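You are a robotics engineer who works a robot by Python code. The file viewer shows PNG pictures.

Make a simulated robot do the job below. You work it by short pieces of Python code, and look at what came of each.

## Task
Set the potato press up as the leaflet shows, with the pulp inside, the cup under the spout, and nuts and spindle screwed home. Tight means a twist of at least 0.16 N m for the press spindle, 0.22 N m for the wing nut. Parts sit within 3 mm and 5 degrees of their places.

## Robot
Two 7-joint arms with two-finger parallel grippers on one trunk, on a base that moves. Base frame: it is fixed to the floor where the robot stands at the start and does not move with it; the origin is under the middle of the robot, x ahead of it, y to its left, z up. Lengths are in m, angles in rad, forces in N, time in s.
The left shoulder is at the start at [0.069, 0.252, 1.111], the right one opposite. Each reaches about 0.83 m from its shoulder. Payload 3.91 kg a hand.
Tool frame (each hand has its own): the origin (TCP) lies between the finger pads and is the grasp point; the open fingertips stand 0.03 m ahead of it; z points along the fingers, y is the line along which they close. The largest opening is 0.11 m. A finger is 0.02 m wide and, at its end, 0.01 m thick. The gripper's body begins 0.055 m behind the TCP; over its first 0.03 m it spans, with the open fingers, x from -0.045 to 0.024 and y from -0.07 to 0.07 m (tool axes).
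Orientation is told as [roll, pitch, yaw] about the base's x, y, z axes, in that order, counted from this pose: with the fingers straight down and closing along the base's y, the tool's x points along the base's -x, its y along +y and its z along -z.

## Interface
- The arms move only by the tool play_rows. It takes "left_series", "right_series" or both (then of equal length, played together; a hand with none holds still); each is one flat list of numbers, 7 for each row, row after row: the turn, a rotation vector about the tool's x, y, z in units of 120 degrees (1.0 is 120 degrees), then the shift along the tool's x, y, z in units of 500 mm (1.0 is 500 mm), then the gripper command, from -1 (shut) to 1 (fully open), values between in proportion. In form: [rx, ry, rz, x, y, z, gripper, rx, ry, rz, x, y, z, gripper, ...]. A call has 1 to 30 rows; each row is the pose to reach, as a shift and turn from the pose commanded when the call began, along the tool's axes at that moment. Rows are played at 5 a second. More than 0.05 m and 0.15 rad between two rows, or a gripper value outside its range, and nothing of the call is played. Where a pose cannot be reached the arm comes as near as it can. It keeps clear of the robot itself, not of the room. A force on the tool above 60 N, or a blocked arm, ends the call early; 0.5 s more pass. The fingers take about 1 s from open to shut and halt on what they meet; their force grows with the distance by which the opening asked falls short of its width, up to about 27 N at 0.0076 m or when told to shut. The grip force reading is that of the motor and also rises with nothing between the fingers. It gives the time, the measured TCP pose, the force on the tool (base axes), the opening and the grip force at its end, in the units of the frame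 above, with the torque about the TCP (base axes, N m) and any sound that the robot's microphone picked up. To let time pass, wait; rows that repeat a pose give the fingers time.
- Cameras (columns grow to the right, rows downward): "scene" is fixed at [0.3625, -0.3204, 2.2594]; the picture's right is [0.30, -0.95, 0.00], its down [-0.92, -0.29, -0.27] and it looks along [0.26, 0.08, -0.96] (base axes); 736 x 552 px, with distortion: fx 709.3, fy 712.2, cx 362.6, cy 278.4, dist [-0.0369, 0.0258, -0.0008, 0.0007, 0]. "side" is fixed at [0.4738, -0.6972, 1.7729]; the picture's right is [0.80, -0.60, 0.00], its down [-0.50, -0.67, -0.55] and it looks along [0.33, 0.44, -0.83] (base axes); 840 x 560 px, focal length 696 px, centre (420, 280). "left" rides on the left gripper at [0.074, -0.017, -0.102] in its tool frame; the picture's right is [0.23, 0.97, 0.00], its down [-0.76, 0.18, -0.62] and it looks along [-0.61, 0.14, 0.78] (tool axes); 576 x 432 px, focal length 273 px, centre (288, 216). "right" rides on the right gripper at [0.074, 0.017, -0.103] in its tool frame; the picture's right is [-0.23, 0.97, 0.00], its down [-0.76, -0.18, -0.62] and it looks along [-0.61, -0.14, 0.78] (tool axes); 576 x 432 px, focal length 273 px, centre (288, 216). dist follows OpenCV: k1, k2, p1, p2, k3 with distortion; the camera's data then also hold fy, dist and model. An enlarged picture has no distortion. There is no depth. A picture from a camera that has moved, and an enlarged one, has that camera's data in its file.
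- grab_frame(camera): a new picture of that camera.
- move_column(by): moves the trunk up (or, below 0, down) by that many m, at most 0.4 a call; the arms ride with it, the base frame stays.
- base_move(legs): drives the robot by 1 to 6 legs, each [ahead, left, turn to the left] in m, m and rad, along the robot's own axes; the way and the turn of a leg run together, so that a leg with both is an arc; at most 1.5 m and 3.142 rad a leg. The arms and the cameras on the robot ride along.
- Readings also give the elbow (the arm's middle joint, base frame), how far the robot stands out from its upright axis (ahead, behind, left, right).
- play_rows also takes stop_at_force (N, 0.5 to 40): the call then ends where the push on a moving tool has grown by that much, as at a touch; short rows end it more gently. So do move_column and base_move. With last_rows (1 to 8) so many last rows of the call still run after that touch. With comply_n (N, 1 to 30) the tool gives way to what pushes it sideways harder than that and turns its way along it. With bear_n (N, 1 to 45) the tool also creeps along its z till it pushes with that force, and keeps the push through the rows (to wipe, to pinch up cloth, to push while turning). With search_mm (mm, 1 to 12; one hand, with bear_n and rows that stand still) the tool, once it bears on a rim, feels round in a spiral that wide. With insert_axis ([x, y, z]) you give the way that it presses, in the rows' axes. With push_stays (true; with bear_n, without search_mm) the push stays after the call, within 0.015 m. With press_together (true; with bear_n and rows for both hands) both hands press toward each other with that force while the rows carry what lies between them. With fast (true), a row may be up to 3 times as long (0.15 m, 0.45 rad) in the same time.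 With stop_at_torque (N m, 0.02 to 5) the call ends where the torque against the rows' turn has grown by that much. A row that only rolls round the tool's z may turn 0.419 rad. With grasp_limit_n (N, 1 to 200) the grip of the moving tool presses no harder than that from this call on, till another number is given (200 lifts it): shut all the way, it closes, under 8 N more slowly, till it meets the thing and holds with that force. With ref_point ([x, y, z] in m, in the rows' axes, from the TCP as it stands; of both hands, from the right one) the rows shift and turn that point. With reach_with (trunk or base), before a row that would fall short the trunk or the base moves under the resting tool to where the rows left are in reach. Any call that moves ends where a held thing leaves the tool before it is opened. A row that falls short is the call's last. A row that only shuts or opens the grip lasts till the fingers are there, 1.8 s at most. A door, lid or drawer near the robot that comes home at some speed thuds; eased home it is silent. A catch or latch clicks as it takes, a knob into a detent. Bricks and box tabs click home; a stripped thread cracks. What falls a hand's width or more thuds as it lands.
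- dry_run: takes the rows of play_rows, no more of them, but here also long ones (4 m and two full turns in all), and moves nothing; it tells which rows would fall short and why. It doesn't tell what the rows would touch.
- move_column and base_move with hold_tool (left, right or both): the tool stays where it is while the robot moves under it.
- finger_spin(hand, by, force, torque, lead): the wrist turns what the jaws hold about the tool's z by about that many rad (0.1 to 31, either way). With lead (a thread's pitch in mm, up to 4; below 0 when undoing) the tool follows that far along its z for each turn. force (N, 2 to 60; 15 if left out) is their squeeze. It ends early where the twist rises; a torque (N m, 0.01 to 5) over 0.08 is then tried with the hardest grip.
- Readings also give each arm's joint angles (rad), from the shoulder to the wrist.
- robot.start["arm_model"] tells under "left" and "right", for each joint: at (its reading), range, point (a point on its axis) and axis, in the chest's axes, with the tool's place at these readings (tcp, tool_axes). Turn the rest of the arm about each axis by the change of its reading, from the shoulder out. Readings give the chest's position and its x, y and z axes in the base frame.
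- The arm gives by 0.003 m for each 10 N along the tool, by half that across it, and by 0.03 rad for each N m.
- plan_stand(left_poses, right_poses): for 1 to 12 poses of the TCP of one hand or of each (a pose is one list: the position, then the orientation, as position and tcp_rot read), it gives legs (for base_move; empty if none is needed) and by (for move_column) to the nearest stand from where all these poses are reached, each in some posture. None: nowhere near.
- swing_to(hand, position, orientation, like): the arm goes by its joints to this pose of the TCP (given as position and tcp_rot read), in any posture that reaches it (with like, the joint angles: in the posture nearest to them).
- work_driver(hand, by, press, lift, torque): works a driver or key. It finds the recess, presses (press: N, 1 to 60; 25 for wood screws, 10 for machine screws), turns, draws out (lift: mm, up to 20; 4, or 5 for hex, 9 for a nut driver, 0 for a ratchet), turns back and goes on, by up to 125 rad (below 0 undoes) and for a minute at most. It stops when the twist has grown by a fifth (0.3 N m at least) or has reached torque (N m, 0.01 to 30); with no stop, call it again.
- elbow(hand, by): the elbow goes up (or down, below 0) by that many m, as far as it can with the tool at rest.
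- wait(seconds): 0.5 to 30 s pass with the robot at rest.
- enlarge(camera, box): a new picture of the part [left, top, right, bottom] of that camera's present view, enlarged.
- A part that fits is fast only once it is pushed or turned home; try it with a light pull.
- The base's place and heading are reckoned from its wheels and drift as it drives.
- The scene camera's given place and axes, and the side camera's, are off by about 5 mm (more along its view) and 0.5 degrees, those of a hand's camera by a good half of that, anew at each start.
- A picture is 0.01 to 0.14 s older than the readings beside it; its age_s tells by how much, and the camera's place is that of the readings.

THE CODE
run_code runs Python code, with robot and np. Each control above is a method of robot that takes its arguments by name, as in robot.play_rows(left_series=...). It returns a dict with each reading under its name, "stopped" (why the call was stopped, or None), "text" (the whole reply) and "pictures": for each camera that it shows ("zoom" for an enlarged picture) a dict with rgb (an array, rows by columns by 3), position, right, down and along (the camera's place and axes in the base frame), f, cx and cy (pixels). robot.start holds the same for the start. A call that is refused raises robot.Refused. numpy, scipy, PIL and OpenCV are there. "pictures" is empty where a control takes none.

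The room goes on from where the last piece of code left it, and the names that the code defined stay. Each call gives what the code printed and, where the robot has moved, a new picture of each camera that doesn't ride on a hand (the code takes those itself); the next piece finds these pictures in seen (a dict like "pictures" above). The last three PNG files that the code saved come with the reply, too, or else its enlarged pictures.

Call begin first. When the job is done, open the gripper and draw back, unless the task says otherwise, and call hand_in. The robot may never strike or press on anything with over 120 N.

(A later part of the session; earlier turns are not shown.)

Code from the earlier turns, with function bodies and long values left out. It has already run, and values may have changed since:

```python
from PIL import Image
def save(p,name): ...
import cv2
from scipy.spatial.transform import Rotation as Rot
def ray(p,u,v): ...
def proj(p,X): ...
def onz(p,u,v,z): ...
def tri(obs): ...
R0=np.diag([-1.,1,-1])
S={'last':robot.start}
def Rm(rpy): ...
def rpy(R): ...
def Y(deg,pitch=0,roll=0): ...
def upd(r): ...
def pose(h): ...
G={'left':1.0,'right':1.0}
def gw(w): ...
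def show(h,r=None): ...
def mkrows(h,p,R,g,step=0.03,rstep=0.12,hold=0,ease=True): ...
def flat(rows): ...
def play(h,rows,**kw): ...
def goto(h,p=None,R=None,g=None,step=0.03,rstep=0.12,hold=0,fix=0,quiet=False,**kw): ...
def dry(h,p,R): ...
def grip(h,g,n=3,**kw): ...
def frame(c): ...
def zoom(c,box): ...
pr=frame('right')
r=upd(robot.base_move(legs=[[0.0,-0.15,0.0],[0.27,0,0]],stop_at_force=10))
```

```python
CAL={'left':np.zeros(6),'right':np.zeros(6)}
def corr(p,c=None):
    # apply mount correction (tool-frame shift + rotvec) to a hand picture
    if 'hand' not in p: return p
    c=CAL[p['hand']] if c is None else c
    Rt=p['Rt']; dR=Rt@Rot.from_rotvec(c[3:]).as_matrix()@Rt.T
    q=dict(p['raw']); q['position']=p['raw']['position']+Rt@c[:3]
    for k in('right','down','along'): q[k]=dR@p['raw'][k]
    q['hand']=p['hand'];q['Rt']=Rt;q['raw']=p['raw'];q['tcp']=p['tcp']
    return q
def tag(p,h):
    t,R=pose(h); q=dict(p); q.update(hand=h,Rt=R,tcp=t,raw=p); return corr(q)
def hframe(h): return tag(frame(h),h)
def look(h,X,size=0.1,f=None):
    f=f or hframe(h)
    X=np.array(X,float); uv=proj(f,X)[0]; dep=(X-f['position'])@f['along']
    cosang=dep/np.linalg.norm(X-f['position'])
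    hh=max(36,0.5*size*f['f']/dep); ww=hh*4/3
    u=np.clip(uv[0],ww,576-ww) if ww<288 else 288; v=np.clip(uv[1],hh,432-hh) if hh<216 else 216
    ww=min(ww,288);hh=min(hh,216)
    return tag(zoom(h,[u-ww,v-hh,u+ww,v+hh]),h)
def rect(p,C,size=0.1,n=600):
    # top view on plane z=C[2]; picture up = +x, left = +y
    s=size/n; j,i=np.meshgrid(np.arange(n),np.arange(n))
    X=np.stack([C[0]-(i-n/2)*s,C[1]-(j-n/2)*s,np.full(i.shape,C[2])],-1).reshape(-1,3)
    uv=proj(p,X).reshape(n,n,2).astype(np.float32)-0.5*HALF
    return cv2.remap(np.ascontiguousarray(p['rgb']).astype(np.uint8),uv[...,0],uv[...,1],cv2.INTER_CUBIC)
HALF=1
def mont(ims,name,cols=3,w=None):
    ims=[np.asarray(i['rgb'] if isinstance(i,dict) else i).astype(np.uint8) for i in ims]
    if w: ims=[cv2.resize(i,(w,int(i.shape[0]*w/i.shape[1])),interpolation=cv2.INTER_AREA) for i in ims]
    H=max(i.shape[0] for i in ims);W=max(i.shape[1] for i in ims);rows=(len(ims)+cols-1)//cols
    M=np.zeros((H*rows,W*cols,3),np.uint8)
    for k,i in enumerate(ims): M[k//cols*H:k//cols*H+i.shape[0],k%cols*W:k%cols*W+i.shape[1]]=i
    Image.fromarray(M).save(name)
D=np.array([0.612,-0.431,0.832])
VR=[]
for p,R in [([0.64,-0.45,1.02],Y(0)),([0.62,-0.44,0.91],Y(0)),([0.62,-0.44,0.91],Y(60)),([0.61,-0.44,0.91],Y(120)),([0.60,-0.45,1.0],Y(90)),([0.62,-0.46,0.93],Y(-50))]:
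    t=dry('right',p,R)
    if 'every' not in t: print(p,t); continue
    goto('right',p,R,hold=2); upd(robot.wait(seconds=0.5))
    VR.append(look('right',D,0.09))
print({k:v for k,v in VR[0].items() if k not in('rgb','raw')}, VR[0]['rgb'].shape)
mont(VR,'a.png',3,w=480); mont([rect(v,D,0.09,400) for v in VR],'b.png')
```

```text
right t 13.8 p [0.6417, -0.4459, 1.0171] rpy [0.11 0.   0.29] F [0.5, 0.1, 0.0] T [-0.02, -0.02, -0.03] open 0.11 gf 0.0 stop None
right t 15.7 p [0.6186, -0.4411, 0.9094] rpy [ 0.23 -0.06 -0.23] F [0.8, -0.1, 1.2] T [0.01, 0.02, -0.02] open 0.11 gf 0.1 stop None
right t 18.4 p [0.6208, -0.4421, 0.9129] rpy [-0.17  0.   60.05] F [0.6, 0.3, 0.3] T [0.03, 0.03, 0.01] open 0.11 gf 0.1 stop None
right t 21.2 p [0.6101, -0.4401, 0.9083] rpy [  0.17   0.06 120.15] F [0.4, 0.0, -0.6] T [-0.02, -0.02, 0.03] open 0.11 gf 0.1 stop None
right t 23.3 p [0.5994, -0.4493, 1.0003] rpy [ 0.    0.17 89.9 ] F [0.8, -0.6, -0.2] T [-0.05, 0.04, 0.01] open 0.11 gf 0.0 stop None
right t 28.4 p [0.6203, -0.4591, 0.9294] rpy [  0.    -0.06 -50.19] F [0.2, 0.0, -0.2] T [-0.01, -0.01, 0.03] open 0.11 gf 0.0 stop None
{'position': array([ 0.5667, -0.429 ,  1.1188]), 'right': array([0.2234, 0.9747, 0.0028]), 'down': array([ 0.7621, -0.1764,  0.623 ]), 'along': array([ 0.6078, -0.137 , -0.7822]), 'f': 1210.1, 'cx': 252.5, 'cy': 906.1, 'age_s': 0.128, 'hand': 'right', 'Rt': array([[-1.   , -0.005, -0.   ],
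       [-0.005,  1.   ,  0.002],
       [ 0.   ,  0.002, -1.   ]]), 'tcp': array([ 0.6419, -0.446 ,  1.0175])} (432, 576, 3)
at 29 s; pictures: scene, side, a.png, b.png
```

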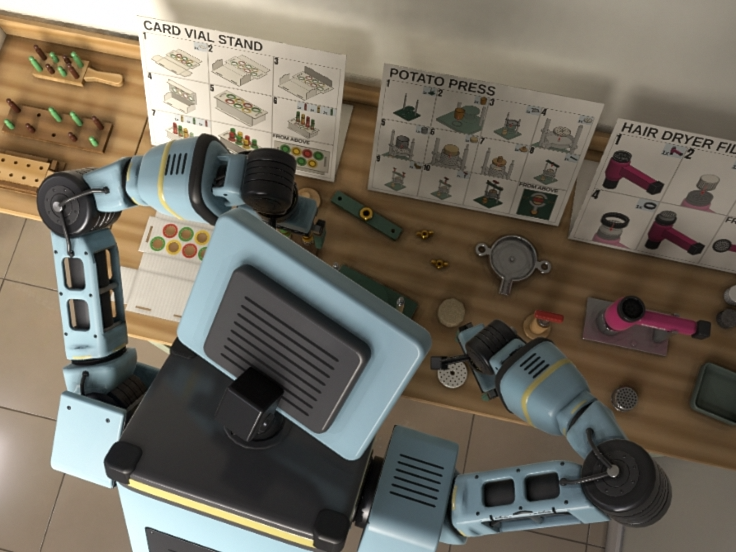

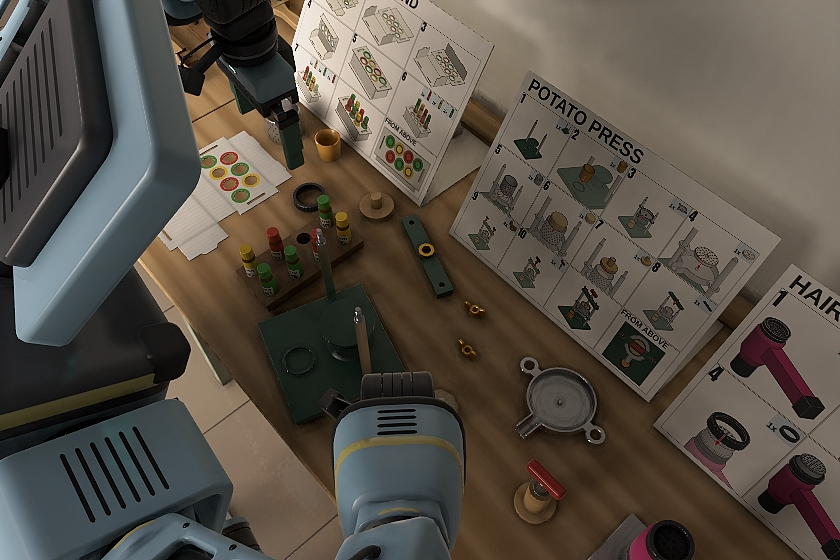

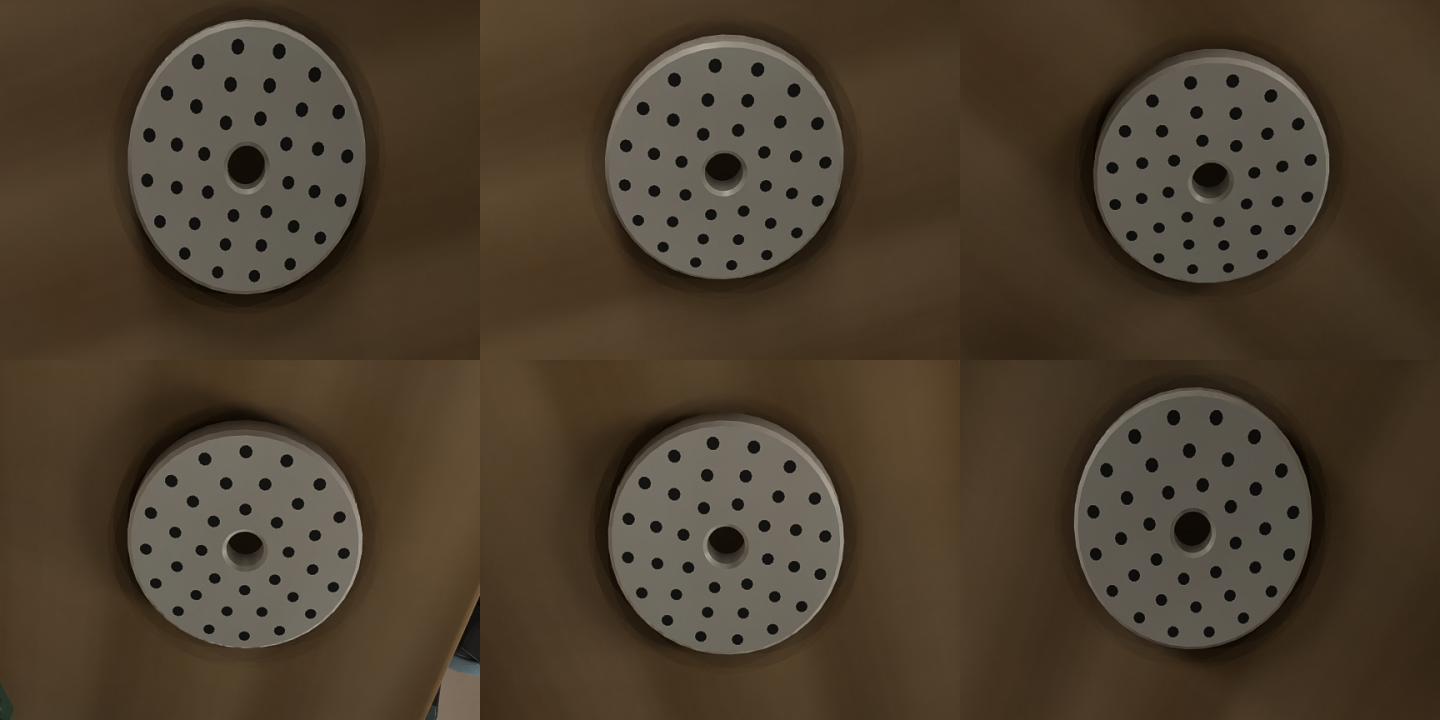

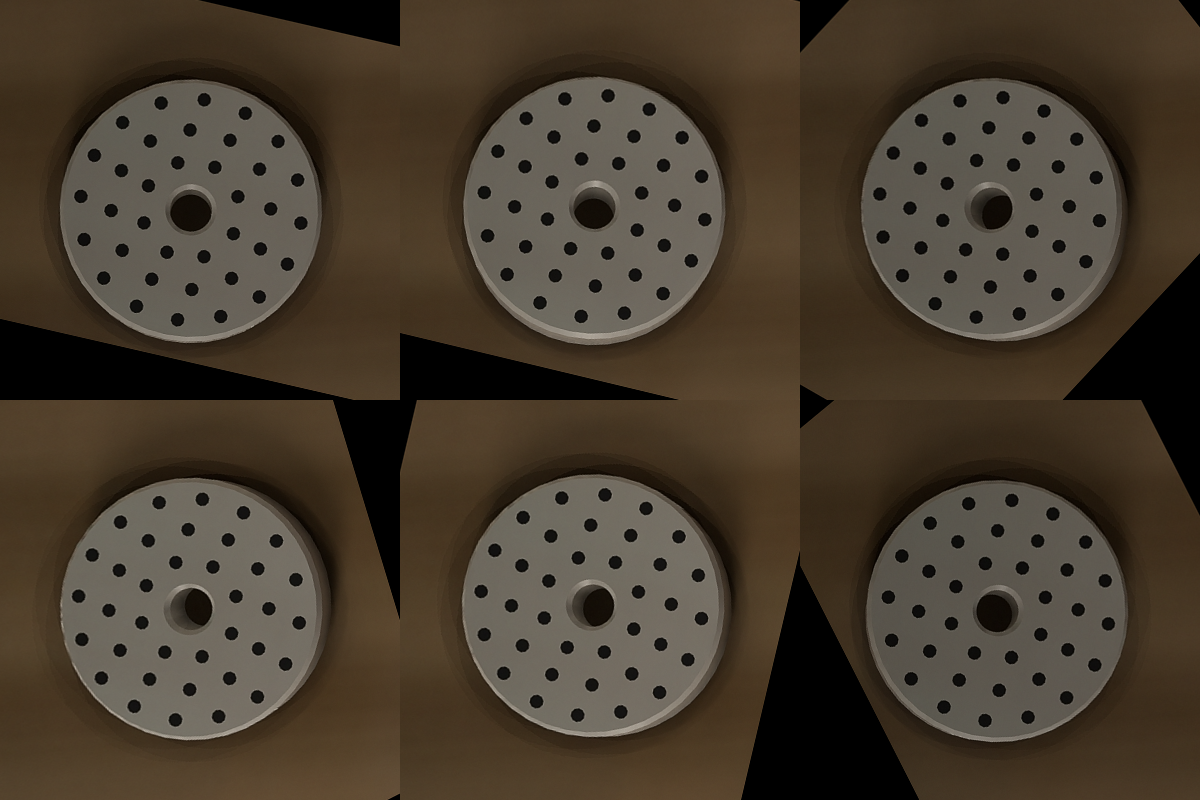

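```python
from scipy.optimize import least_squares
def dots(v,C):
    g=cv2.cvtColor(np.asarray(v['rgb']).astype(np.uint8),cv2.COLOR_RGB2GRAY).astype(float)
    m=(g<55).astype(np.uint8); n,lab,st,ce=cv2.connectedComponentsWithStats(m)
    out=[]
    for i in range(1,n):
        if 40<st[i,4]<400:
            uv=ce[i]+0.5; X=onz(v,*uv,C[2]); rr=np.linalg.norm(X[:2]-C[:2])
            if 0.006<rr<0.029: out.append((uv,X))
    return out
Dc=np.array([0.610,-0.429,0.832])
dd=[dots(v,Dc) for v in VR]; print([len(d) for d in dd])
ref=np.array([x for _,x in dd[0]])
obs=[]
for k,d in enumerate(dd):
    for uv,X in d:
        j=np.argmin(np.linalg.norm(ref-X,axis=1))
        if np.linalg.norm(ref[j]-X)<0.0035: obs.append((k,j,uv))
def fitcal(V,obs,ref):
    nv=len(V)
    def res(x):
        c=x[:6]; pts=np.c_[x[7:7+2*len(ref)].reshape(-1,2),np.full(len(ref),x[6])]; e=x[7+2*len(ref):].reshape(nv,6)
        out=[]
        for k,v in enumerate(V):
            q=corr(v,c+e[k]); js=[o[1] for o in obs if o[0]==k]; uv=np.array([o[2] for o in obs if o[0]==k])
            out.append(((proj(q,pts[js])-uv)/0.3).ravel())
        out+= [c[:3]/0.003,c[3:]/0.005,e[:,:3].ravel()/0.0002,e[:,3:].ravel()/0.001]
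        return np.concatenate(out)
    x0=np.r_[np.zeros(6),ref[0,2],ref[:,:2].ravel(),np.zeros(6*nv)]
    s=least_squares(res,x0,x_scale=0.001)
    cov=np.linalg.inv(s.jac.T@s.jac)
    print('cal',s.x[:6],'sd',np.sqrt(np.diag(cov))[:7],'z',s.x[6],'rms',np.sqrt(np.mean(s.fun**2)))
    print(s.x[7+2*len(ref):].reshape(nv,6)*1000)
    pts=s.x[7:7+2*len(ref)].reshape(-1,2); print('centre',pts.mean(0),np.sort(np.linalg.norm(pts-pts.mean(0),axis=1)))
    return s.x[:6],np.c_[pts,np.full(len(ref),s.x[6])]
cR,DOTS=fitcal(VR,obs,ref)
```

```text
[36, 36, 36, 36, 36, 36]
cal [ 0.0008  0.0004 -0.0001  0.0016 -0.0003 -0.0054] sd [0.0003 0.0004 0.003  0.0011 0.0011 0.0046 0.003 ] z 0.8323074852228524 rms 0.3210085415646502
[[-0.1642 -0.1873 -0.0927  1.4255 -1.3082  0.6455]
 [ 0.0167 -0.0472  0.2223  0.4566  0.6529 -0.3977]
 [ 0.3244 -0.1693 -0.3833  0.6169  0.1575  0.6313]
 [-0.1495 -0.0429  0.2169 -0.1596  0.2716  0.5145]
 [-0.1716  0.1935  0.1886 -1.1275 -0.3177 -1.5896]
 [ 0.1476  0.2551 -0.1523 -1.1491  0.5333 -0.0207]]
centre [ 0.6098 -0.4293] [0.011  0.011  0.011  0.011  0.011  0.011  0.011  0.011  0.0179 0.0179
 0.0179 0.018  0.018  0.018  0.018  0.018  0.018  0.018  0.018  0.018
 0.0249 0.0249 0.0249 0.0249 0.0249 0.0249 0.0249 0.0249 0.0249 0.0249
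 0.0249 0.0249 0.0249 0.0249 0.0249 0.0249]
at 29 s; pictures: none, as the robot has not moved
```

```python
CAL['right']=cR
extra=[]
for p,R in [([0.62,-0.46,0.96],Y(0)),([0.60,-0.45,0.93],Y(0,-25)),([0.62,-0.47,0.94],Y(0,0,25)),([0.62,-0.56,1.02],Y(0,0,0)),([0.56,-0.52,0.98],Y(60,0,0))]:
    t=dry('right',p,R)
    if 'every' not in t: print(p,t); continue
    goto('right',p,R,hold=2,fix=1); upd(robot.wait(seconds=0.5))
    extra.append(look('right',Dc,0.09))
VR+=extra
dd=[dots(corr(v),Dc) for v in VR]; print([len(d) for d in dd])
def match(dd,ref):
    obs=[]
    for k,d in enumerate(dd):
        for uv,X in d:
            j=np.argmin(np.linalg.norm(ref-X,axis=1))
            if np.linalg.norm(ref[j]-X)<0.0035: obs.append((k,j,uv))
    return obs
keep=[k for k in range(len(VR)) if len(dd[k])>15]
VR=[VR[k] for k in keep]; dd=[dd[k] for k in keep]
cR,DOTS=fitcal(VR,match(dd,DOTS),DOTS)
mont(extra,'a.png',3,w=400)
```

```text
right t 31.7 p [0.6206, -0.4594, 0.9596] rpy [-0.29  0.    0.  ] F [-0.2, -0.1, -0.2] T [-0.01, 0.03, -0.01] open 0.11 gf 0.2 stop None
[0.6, -0.45, 0.93] right hand would fall short: row 2, 3 (row 2: joint 4 at its end (1 is at the shoulder); short by 0.015 m and 0.157 rad; the last pose is in reach with the trunk moved by -0.25 m; with reach_with the robot looks for a place from which the rows are in reach)
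right t 34.7 p [0.6197, -0.4695, 0.9381] rpy [25.27 -0.34 -0.17] F [0.7, 0.1, -0.5] T [-0.04, 0.01, -0.02] open 0.11 gf 0.1 stop None
right t 37.3 p [0.62, -0.5602, 1.0197] rpy [0.29 0.34 0.34] F [-0.3, 0.5, -0.5] T [0.01, 0.01, 0.0] open 0.11 gf 0.0 stop None
right t 40.7 p [0.563, -0.5179, 0.9802] rpy [-0.11  0.   59.76] F [-1.0, 0.5, 0.0] T [0.01, -0.02, 0.01] open 0.11 gf 0.1 stop None
[36, 36, 36, 36, 36, 36, 36, 36, 36, 36]
cal [ 0.0008  0.001   0.0023  0.0029  0.0005 -0.0022] sd [0.0002 0.0002 0.0007 0.0008 0.0008 0.0021 0.0007] z 0.829797681951444 rms 0.34935192808700133
[[-0.162  -0.1735 -0.3319  1.3357 -1.7058  0.6099]
 [ 0.0608 -0.0656  0.0601  0.4348  0.3772 -0.3112]
 [ 0.3184 -0.1662 -0.5419  0.4138 -0.33    0.6968]
 [-0.2393 -0.0832  0.107  -0.203  -0.4459  0.6184]
 [-0.2196  0.256   0.019  -1.5485 -1.2083 -1.62  ]
 [ 0.1834  0.1834 -0.3291 -0.8522  0.3447  0.0473]
 [-0.1438  0.1061  0.4415 -0.5208  0.2705  0.2651]
 [-0.1772 -0.0118  0.1552  0.1259 -0.615   0.1222]
 [ 0.0368  0.0607  0.2607  0.3705  0.6168 -0.2306]
 [ 0.3459 -0.1014  0.1695  0.5587  2.7148 -0.2879]]
centre [ 0.6097 -0.4292] [0.011 0.011 0.011 0.011 0.011 0.011 0.011 0.011 0.018 0.018 0.018 0.018
 0.018 0.018 0.018 0.018 0.018 0.018 0.018 0.018 0.025 0.025 0.025 0.025
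 0.025 0.025 0.025 0.025 0.025 0.025 0.025 0.025 0.025 0.025 0.025 0.025]
at 41 s; pictures: scene, side, a.png
```

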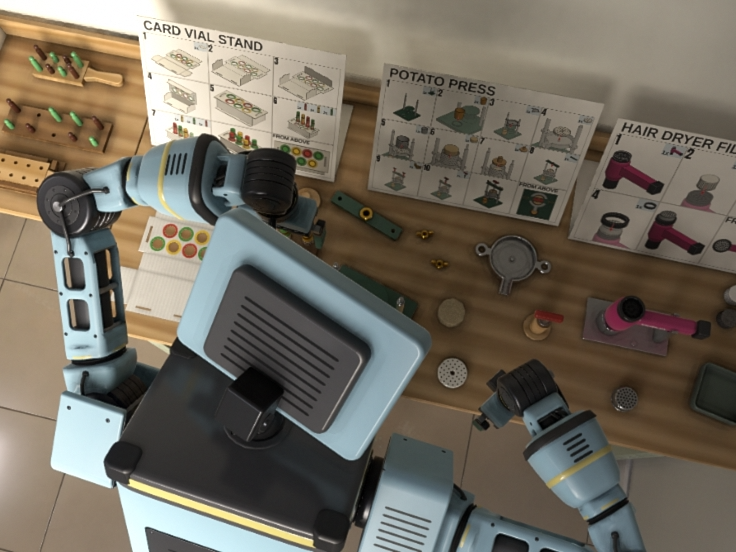

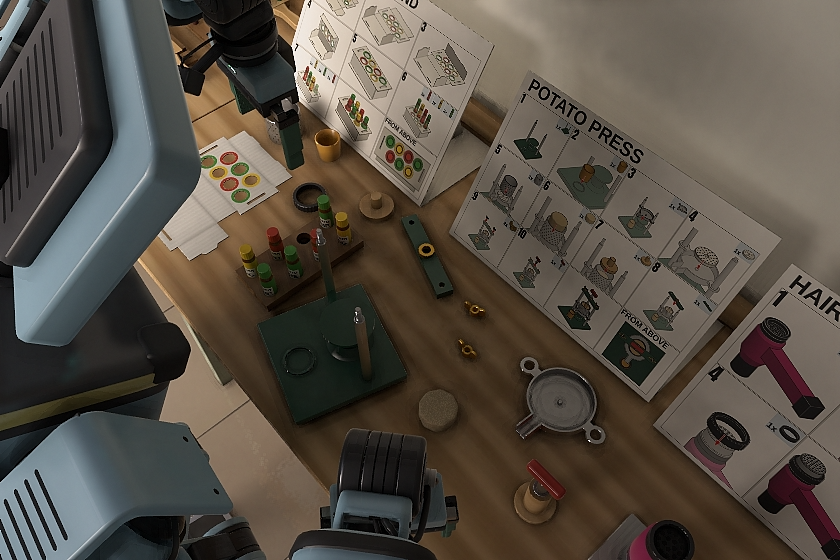

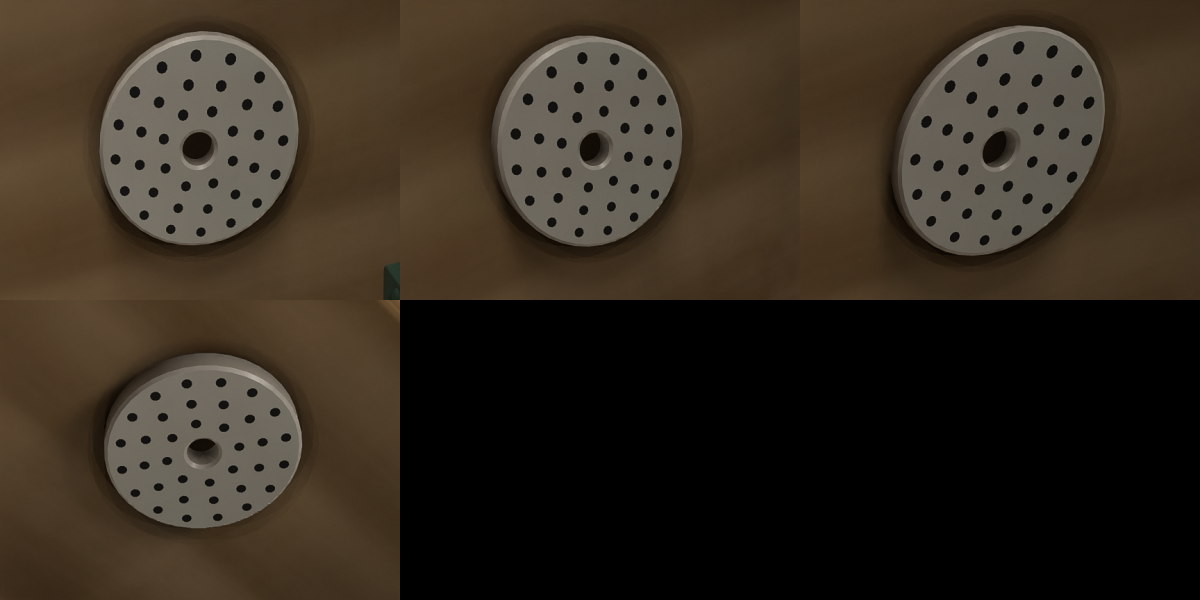

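```python
CAL['right']=cR
def safe(h,p,R,**kw):
    t=dry(h,p,R)
    if 'every' not in t: print('NOT REACHED',p,t); return None
    return goto(h,p,R,**kw)
def settle(): return upd(robot.wait(seconds=0.5))
safe('left',[0.78,0.10,1.10],Y(0))
safe('right',[0.62,-0.45,1.11],Y(40))
PL=np.array([0.697,-0.163,1.033]);PR=np.array([0.676,-0.290,1.033]);RG=np.array([0.608,-0.212,0.84]);PC=(PL+PR)/2
SV=[]
for p,R in [([0.66,-0.33,1.10],Y(50)),([0.66,-0.24,1.10],Y(0))]:
    if safe('right',p,R,hold=2) is None: continue
    settle(); f=hframe('right')
    SV.append(dict(f=f,L=look('right',PL,0.04,f),R=look('right',PR,0.04,f),ring=look('right',RG,0.07,f),ped=look('right',[PC[0],PC[1],0.88],0.16,f)))
mont([s[k] for s in SV for k in('f','ped')],'a.png',2)
mont([s[k] for s in SV for k in('L','R','ring')],'b.png',3)
```

```text
left t 43.3 p [0.7804, 0.0984, 1.1001] rpy [-0.17 -0.06 -0.34] F [0.8, 0.6, 0.0] T [0.0, -0.02, 0.03] open 0.1101 gf 0.1 stop None
right t 45.0 p [0.6192, -0.4514, 1.1097] rpy [ 0.17 -0.23 40.34] F [-0.4, -0.1, 0.0] T [0.01, -0.01, -0.01] open 0.11 gf 0.0 stop None
right t 46.5 p [0.6598, -0.3314, 1.0993] rpy [-0.34  0.4  49.9 ] F [-0.2, 0.8, -0.3] T [0.0, -0.03, -0.01] open 0.11 gf 0.1 stop None
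NOT REACHED [0.66, -0.24, 1.1] right hand would fall short: row 6 (row 6: joint 2 at its end (1 is at the shoulder); short by 0.013 m and 0.122 rad; another posture of the arm reaches the last pose; with reach_with the robot looks for a place from which the rows are in reach)
at 47 s; pictures: scene, side, a.png, b.png
```

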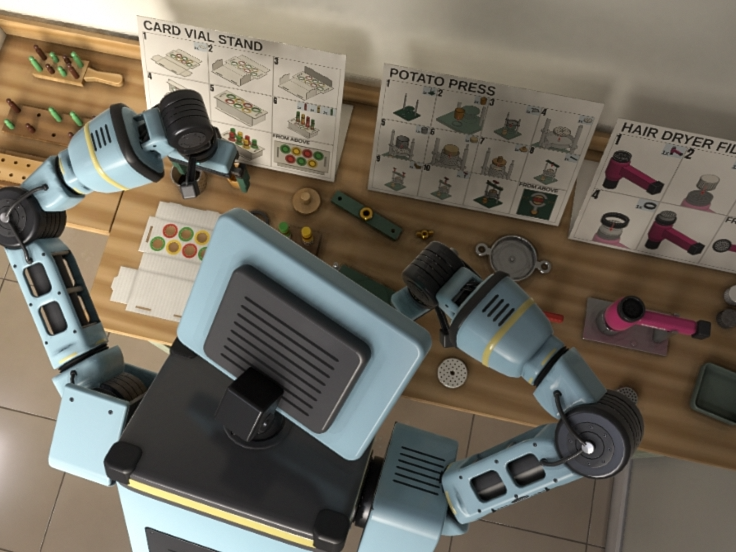

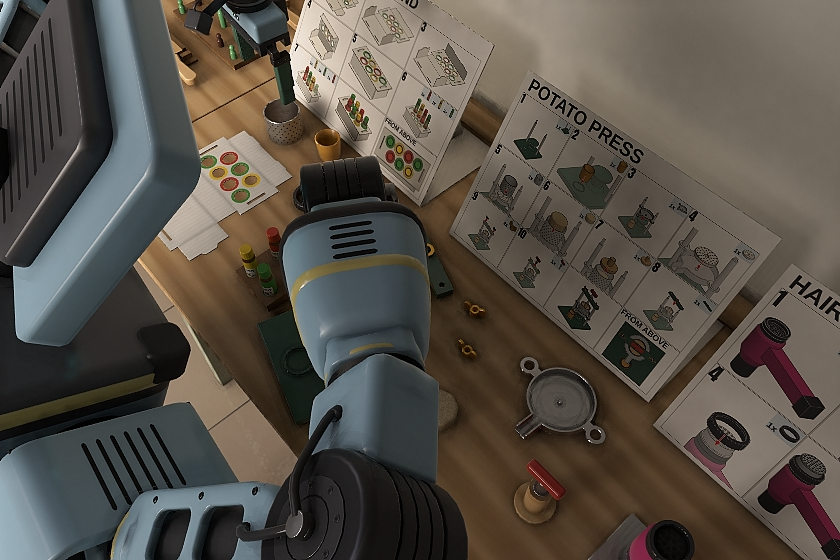

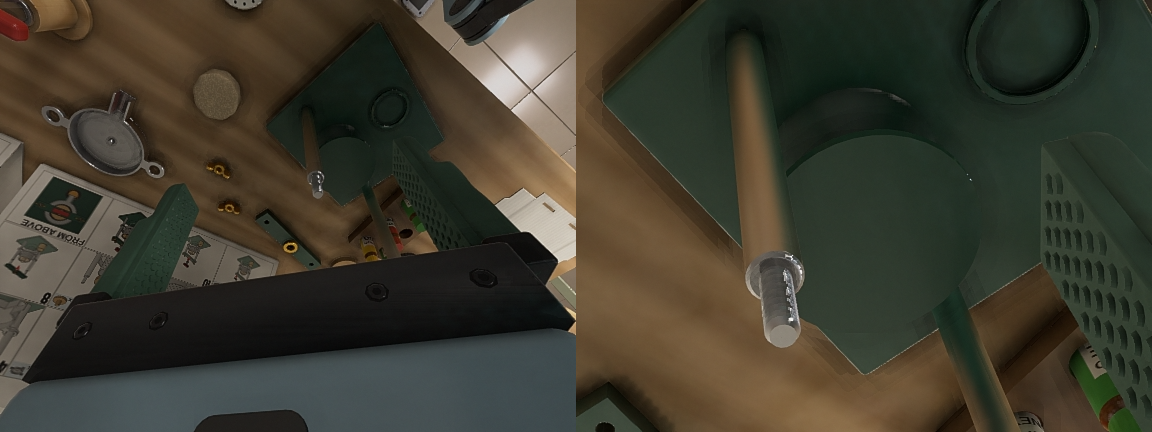

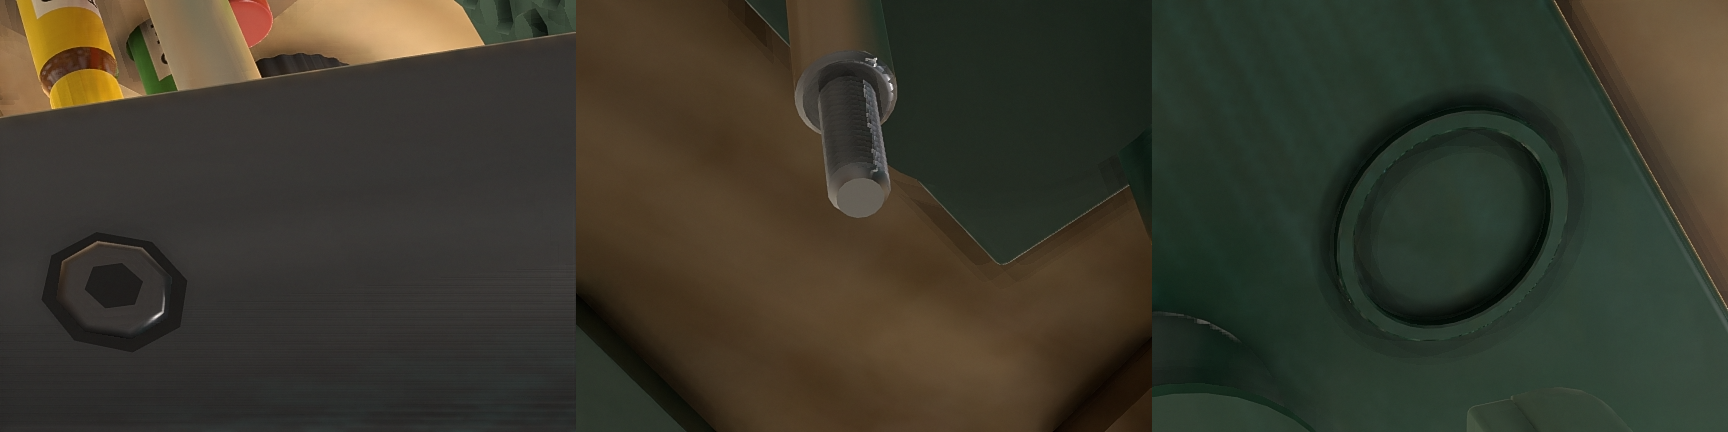

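```python
print(S['last']['right_elbow'],S['last']['right_joint angles'])
r=upd(robot.elbow(hand='right',by=-0.12)); print(r['right_elbow'],r['right_joint angles'],r['stopped'])
for p,R in [([0.68,-0.24,1.10],Y(0)),([0.70,-0.20,1.11],Y(70))]:
    if safe('right',p,R,hold=2) is None: continue
    settle(); f=hframe('right'); print(S['last']['right_elbow'],S['last']['right_joint angles'])
    SV.append(dict(f=f,L=look('right',PL,0.04,f),R=look('right',PR,0.04,f),ring=look('right',RG,0.07,f),ped=look('right',[PC[0],PC[1],0.88],0.16,f)))
mont([s[k] for s in SV[1:] for k in('f','ped')],'a.png',2)
mont([s[k] for s in SV[1:] for k in('L','R','ring')],'b.png',3)
```

```text
[0.5075, -0.5911, 1.3281] [-0.075, 2.436, 1.002, 2.105, 2.264, -1.389, 0.25]
[0.5787, -0.6146, 1.2129] [-0.654, 2.339, 1.702, 2.103, 2.037, -1.785, 0.503] None
NOT REACHED [0.68, -0.24, 1.1] right hand would fall short: row 6 (row 6: joint 2 at its end (1 is at the shoulder); short by 0.017 m and 0.14 rad; another posture of the arm reaches the last pose; with reach_with the robot looks for a place from which the rows are in reach)
NOT REACHED [0.7, -0.2, 1.11] right hand would fall short: row 2, 3 (row 2: joint 2 at its end (1 is at the shoulder); short by 0.019 m and 0.052 rad; another posture of the arm reaches the last pose; with reach_with the robot looks for a place from which the rows are in reach)
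Traceback (most recent call last):
  File "code13", line 7, in <module>
    mont([s[k] for s in SV[1:] for k in('f','ped')],'a.png',2)
    ~~~~^^^^^^^^^^^^^^^^^^^^^^^^^^^^^^^^^^^^^^^^^^^^^^^^^^^^^^
  File "code9", line 32, in mont
    H=max(i.shape[0] for i in ims);W=max(i.shape[1] for i in ims);rows=(len(ims)+cols-1)//cols
ValueError: max() iterable argument is empty
at 49 s; pictures: scene, side
```

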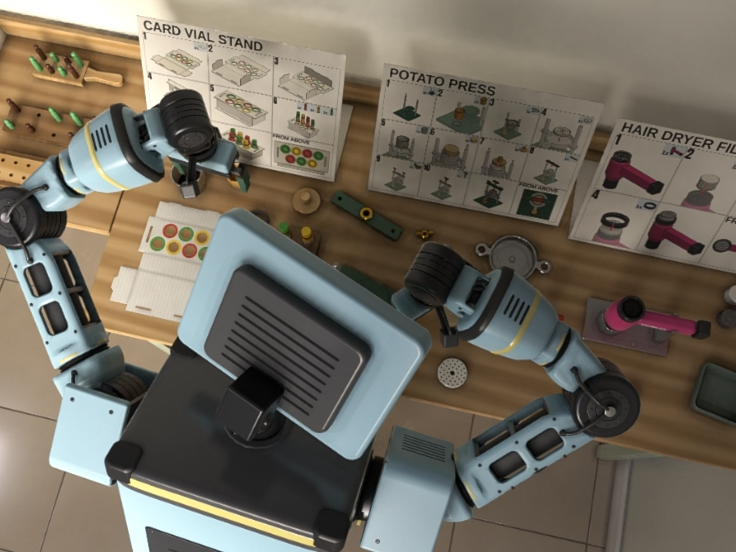

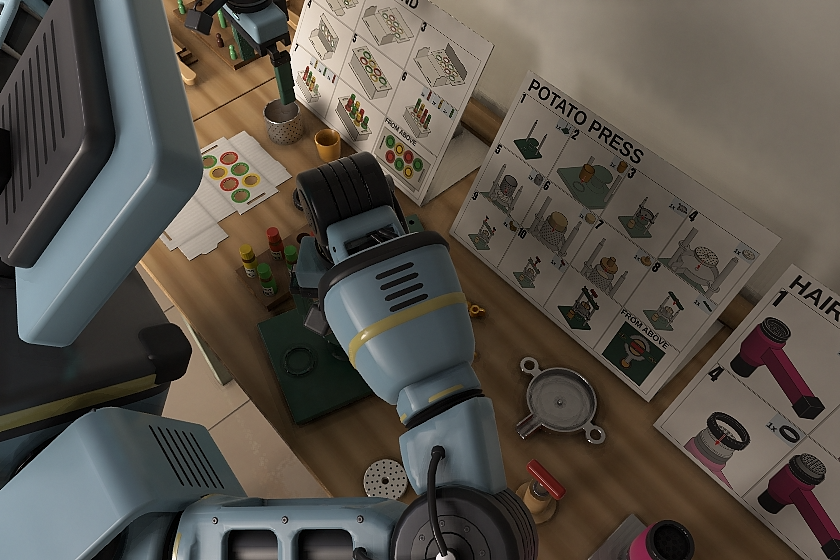

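```python
AM=robot.start['arm_model']
def fk(h,q,full=False):
    m=AM[h]; Rr=np.eye(3); t=np.zeros(3); pts=[]
    for i in range(7):
        a=np.array(m['axis'][i]); p=np.array(m['point'][i]); Ri=Rot.from_rotvec(a/np.linalg.norm(a)*(q[i]-m['at'][i])).as_matrix()
        pts.append(Rr@p+t)
        t=t+Rr@(p-Ri@p); Rr=Rr@Ri
    C=np.array(S['last']['chest axes']).T; c=np.array(S['last']['chest position'])
    P=c+C@(Rr@np.array(m['tcp'])+t); R=C@Rr@np.array(m['tool_axes']).T
    return (P,R,[c+C@x for x in pts]) if full else (P,R)
for h in('left','right'):
    P,R,pts=fk(h,S['last'][h+'_joint angles'],True); print(P,pose(h)[0],np.degrees(rpy(R)),pts[3],pts[1])
def ik(h,p,R,q0,w=0.003):
    rg=np.array(AM[h]['range']); mid=rg.mean(1); half=(rg[:,1]-rg[:,0])/2
    def res(q):
        P,Rq=fk(h,q); return np.r_[(P-p)*10,Rot.from_matrix(Rq.T@R).as_rotvec()*2,w*((q-mid)/half)**3*5]
    s=least_squares(res,np.clip(q0,rg[:,0]+1e-3,rg[:,1]-1e-3),bounds=(rg[:,0],rg[:,1]))
    return s.x,np.linalg.norm(s.fun[:6]),np.min(np.minimum(s.x-rg[:,0],rg[:,1]-s.x))
rng=np.random.default_rng(0)
def iks(h,p,R,n=25):
    rg=np.array(AM[h]['range']); out=[]
    for i in range(n):
        q,e,m=ik(h,np.array(p),R,rng.uniform(rg[:,0],rg[:,1]))
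        if e<0.01 and not any(np.abs(q-o[0]).max()<0.2 for o in out): out.append((q,m))
    for q,m in out: print(q.round(2),'margin',round(m,2),'elbow',fk(h,q,True)[2][3].round(2))
    return out
for p,R in [([0.687,-0.227,1.12],Y(60)),([0.687,-0.227,0.92],Y(60)),([0.885,-0.486,0.85],Y(0))]:
    print(p); iks('right',p,R,15)
```

```text
[0.7802 0.0972 1.1004] [0.7821 0.0971 1.1011] [-0.1176 -0.034  -0.333 ] [0.58   0.3172 1.2066] [0.3419 0.1046 1.108 ]
[ 0.6596 -0.3319  1.0991] [ 0.66   -0.3314  1.0994] [-0.3149  0.1685 49.7853] [ 0.5744 -0.6174  1.212 ] [ 0.3434 -0.3994  1.108 ]
[0.687, -0.227, 1.12]
[ 2.48  0.46 -1.42  1.85 -1.12  1.78 -2.73] margin 0.23 elbow [ 0.63 -0.52  1.23]
[ 2.52  0.47 -1.47  1.85  2.04 -1.74  0.4 ] margin 0.27 elbow [ 0.62 -0.52  1.24]
[0.687, -0.227, 0.92]
[ 2.18  0.5  -1.67  2.05  1.62 -1.48  0.5 ] margin 0.46 elbow [ 0.65 -0.53  1.13]
[ 2.19  0.5  -1.68  2.05 -1.51  1.47 -2.65] margin 0.36 elbow [ 0.65 -0.53  1.14]
[0.885, -0.486, 0.85]
[ 2.25 -0.37  2.11  1.26  1.25  1.18  2.36] margin 0.04 elbow [ 0.66 -0.3   1.15]
[ 1.94  0.76 -1.54  1.26  1.5  -1.47  0.5 ] margin 0.53 elbow [ 0.6  -0.61  1.07]
[ 1.99  0.76 -1.64  1.26 -1.59  1.43 -2.64] margin 0.37 elbow [ 0.6  -0.61  1.08]
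[ 1.73 -0.4   1.17  1.26  1.96  1.7   2.38] margin 0.0 elbow [ 0.65 -0.29  1.01]
at 49 s; pictures: none, as the robot has not moved
```

```python
safe('right',[0.62,-0.42,1.17],Y(40))
safe('right',[0.60,-0.64,1.22],Y(20))
q=np.array(S['last']['right_joint angles']); print(q,S['last']['right_elbow'])
q2=q.copy(); q2[0]+=np.pi; q2[1]=np.pi-q[1]; q2[2]-=np.pi
q2,e,m=ik('right',np.array([0.60,-0.64,1.22]),Y(20),q2); print(q2,e,m)
for s in np.linspace(0,1,9):
    P,R,pts=fk('right',q+(q2-q)*s,True); print(P.round(3),pts[3].round(3),pts[5].round(3))
```

```text
right t 50.2 p [0.6189, -0.4208, 1.17] rpy [ 0.4  -0.11 40.16] F [0.2, -0.4, -0.5] T [0.05, 0.0, 0.0] open 0.11 gf 0.1 stop None
right t 52.2 p [0.6021, -0.6352, 1.2221] rpy [-0.06 -0.23 20.05] F [-0.4, 0.2, 0.3] T [-0.01, -0.01, -0.02] open 0.11 gf 0.0 stop None
[ 0.738  2.014  0.328  1.726  2.145 -2.014 -0.035] [0.3366, -0.694, 1.2671]
[ 2.9671  1.5005 -1.6447  1.8673  1.9305 -2.0071  0.1591] 0.8190337069415199 4.440892098500626e-16
[ 0.603 -0.635  1.222] [ 0.338 -0.695  1.265] [ 0.603 -0.636  1.412]
[ 0.581 -0.663  1.209] [ 0.31  -0.707  1.235] [ 0.571 -0.675  1.398]
[ 0.57  -0.68   1.189] [ 0.297 -0.717  1.201] [ 0.55  -0.704  1.377]
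[ 0.571 -0.685  1.17 ] [ 0.297 -0.724  1.169] [ 0.544 -0.721  1.355]
[ 0.581 -0.679  1.156] [ 0.308 -0.729  1.144] [ 0.549 -0.724  1.338]
[ 0.597 -0.667  1.151] [ 0.328 -0.732  1.129] [ 0.561 -0.716  1.331]
[ 0.614 -0.65   1.155] [ 0.349 -0.732  1.125] [ 0.574 -0.698  1.334]
[ 0.628 -0.633  1.168] [ 0.369 -0.731  1.134] [ 0.583 -0.673  1.348]
[ 0.636 -0.619  1.187] [ 0.381 -0.728  1.151] [ 0.585 -0.646  1.368]
at 52 s; pictures: scene, side
```

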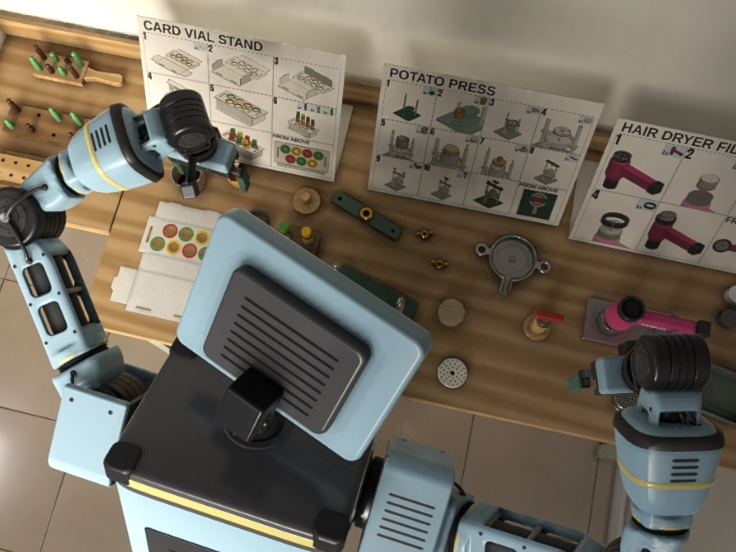

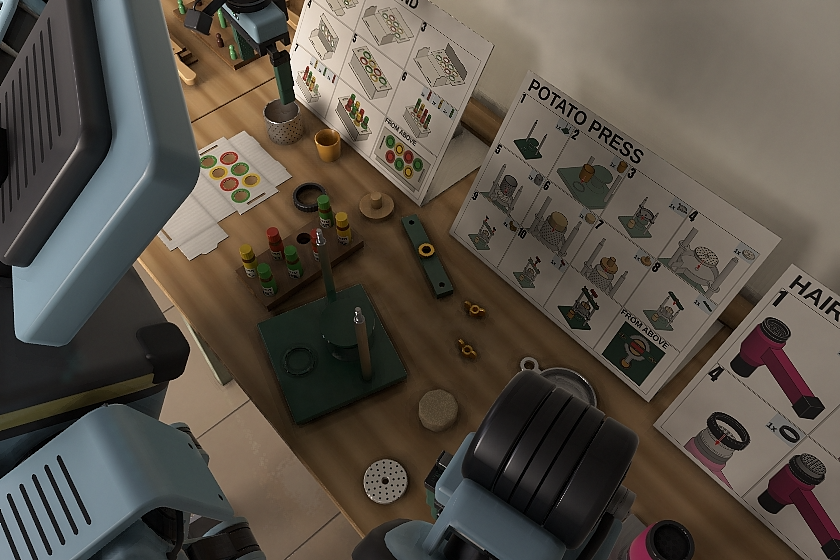

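```python
tp=np.array([0.70,-0.48,1.15])
q2,e,m=ik('right',tp,Y(30),[2.5,0.8,-1.47,1.85,2.04,-1.74,0.4]); print(q2,e,m)
mz=9
for s in np.linspace(0,1,9):
    P,R,pts=fk('right',q+(q2-q)*s,True); print(P.round(3),pts[3].round(3),pts[5].round(3)); mz=min(mz,P[2],pts[3][2])
if e<0.01 and mz>1.07:
    r=upd(robot.swing_to(hand='right',position=list(tp),orientation=list(rpy(Y(30))),like=[float(x) for x in q2])); show('right'); print(r['right_joint angles'],r['right_elbow'])
```

```text
[ 2.5895  1.0757 -1.4961  1.8637  1.984  -1.9906  0.3661] 0.00015343898299089522 0.016534010812276012
[ 0.603 -0.635  1.222] [ 0.338 -0.695  1.265] [ 0.603 -0.636  1.412]
[ 0.592 -0.659  1.19 ] [ 0.323 -0.713  1.222] [ 0.587 -0.681  1.379]
[ 0.596 -0.663  1.156] [ 0.327 -0.725  1.18 ] [ 0.589 -0.705  1.342]
[ 0.612 -0.65   1.129] [ 0.347 -0.731  1.146] [ 0.607 -0.706  1.31 ]
[ 0.635 -0.623  1.112] [ 0.379 -0.731  1.124] [ 0.635 -0.687  1.291]
[ 0.66  -0.586  1.108] [ 0.417 -0.725  1.119] [ 0.665 -0.649  1.288]
[ 0.68  -0.546  1.115] [ 0.456 -0.713  1.132] [ 0.688 -0.597  1.298]
[ 0.694 -0.509  1.13 ] [ 0.487 -0.697  1.161] [ 0.7   -0.539  1.318]
[ 0.7  -0.48  1.15] [ 0.505 -0.677  1.204] [ 0.7  -0.48  1.34]
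right t 56.6 p [0.6987, -0.4788, 1.1491] rpy [ 0.11 -0.06 30.14] F [0.0, 0.0, -0.6] T [-0.01, 0.05, 0.0] open 0.11 gf 0.1 stop None
[2.592, 1.073, -1.492, 1.855, 1.986, -1.993, 0.361] [0.5037, -0.6786, 1.2016]
at 57 s; pictures: scene, side
```

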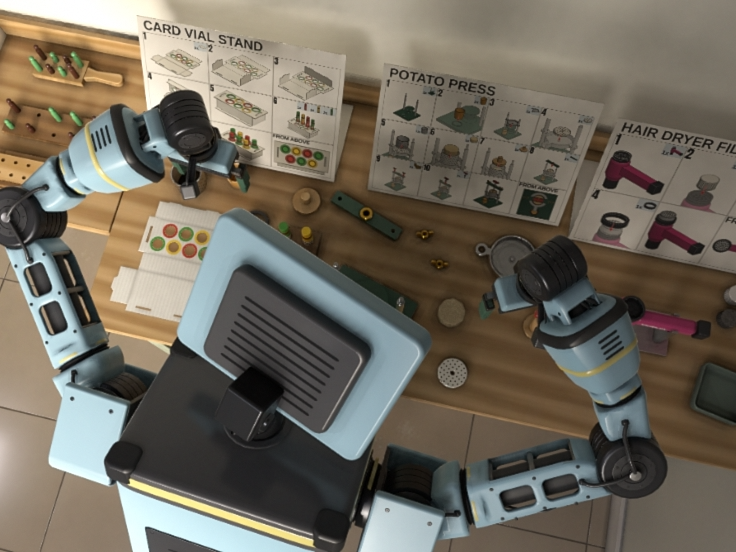

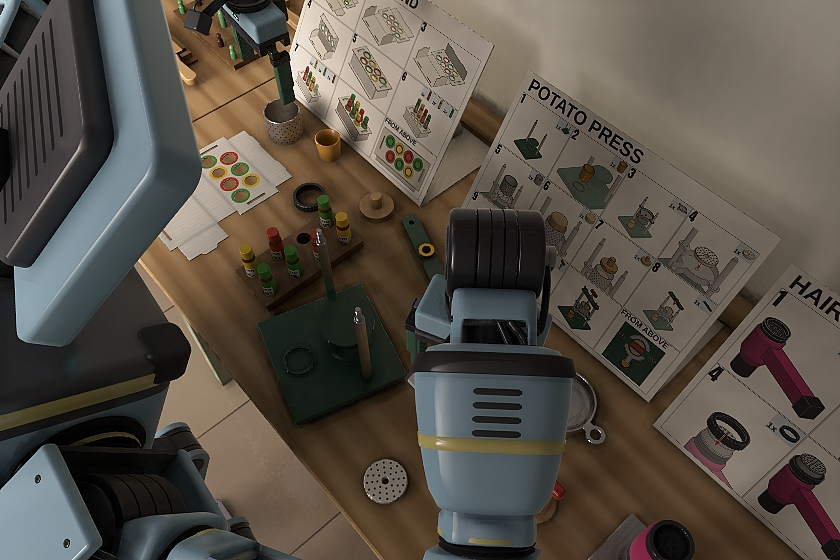

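```python
for p,R in [([0.69,-0.235,1.10],Y(-10)),([0.70,-0.19,1.10],Y(70)),([0.66,-0.25,1.10],Y(150))]:
    if safe('right',p,R,hold=2) is None: continue
    settle(); f=hframe('right'); print(S['last']['right_elbow'],S['last']['right_joint angles'])
    SV.append(dict(f=f,L=look('right',PL,0.04,f),R=look('right',PR,0.04,f),ring=look('right',RG,0.07,f),ped=look('right',[PC[0],PC[1],0.88],0.16,f)))
mont([s[k] for s in SV[1:] for k in('f','ped')],'a.png',2)
mont([s[k] for s in SV[1:] for k in('L','R','ring')],'b.png',3)
```

```text
right t 59.0 p [0.6926, -0.2363, 1.0999] rpy [ -0.52   0.   -10.31] F [0.6, 0.2, 0.7] T [0.0, 0.02, -0.02] open 0.11 gf 0.1 stop None
[0.6135, -0.532, 1.2586] [2.574, 0.503, -1.602, 1.888, 2.051, -1.639, 1.576]
right t 62.4 p [0.6996, -0.1897, 1.1011] rpy [ 0.17 -0.11 70.24] F [-0.5, 0.1, -0.4] T [0.0, -0.01, -0.02] open 0.11 gf 0.1 stop None
[0.6469, -0.4847, 1.2246] [2.424, 0.358, -1.429, 1.775, 1.951, -1.749, 0.255]
right t 65.8 p [0.6615, -0.2524, 1.1002] rpy [ -0.4    0.23 150.06] F [0.1, 0.2, 0.5] T [0.01, 0.01, 0.03] open 0.11 gf 0.3 stop None
[0.6279, -0.5493, 1.2078] [2.374, 0.553, -1.333, 2.023, 1.977, -1.796, -1.068]
at 66 s; pictures: scene, side, a.png, b.png
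```

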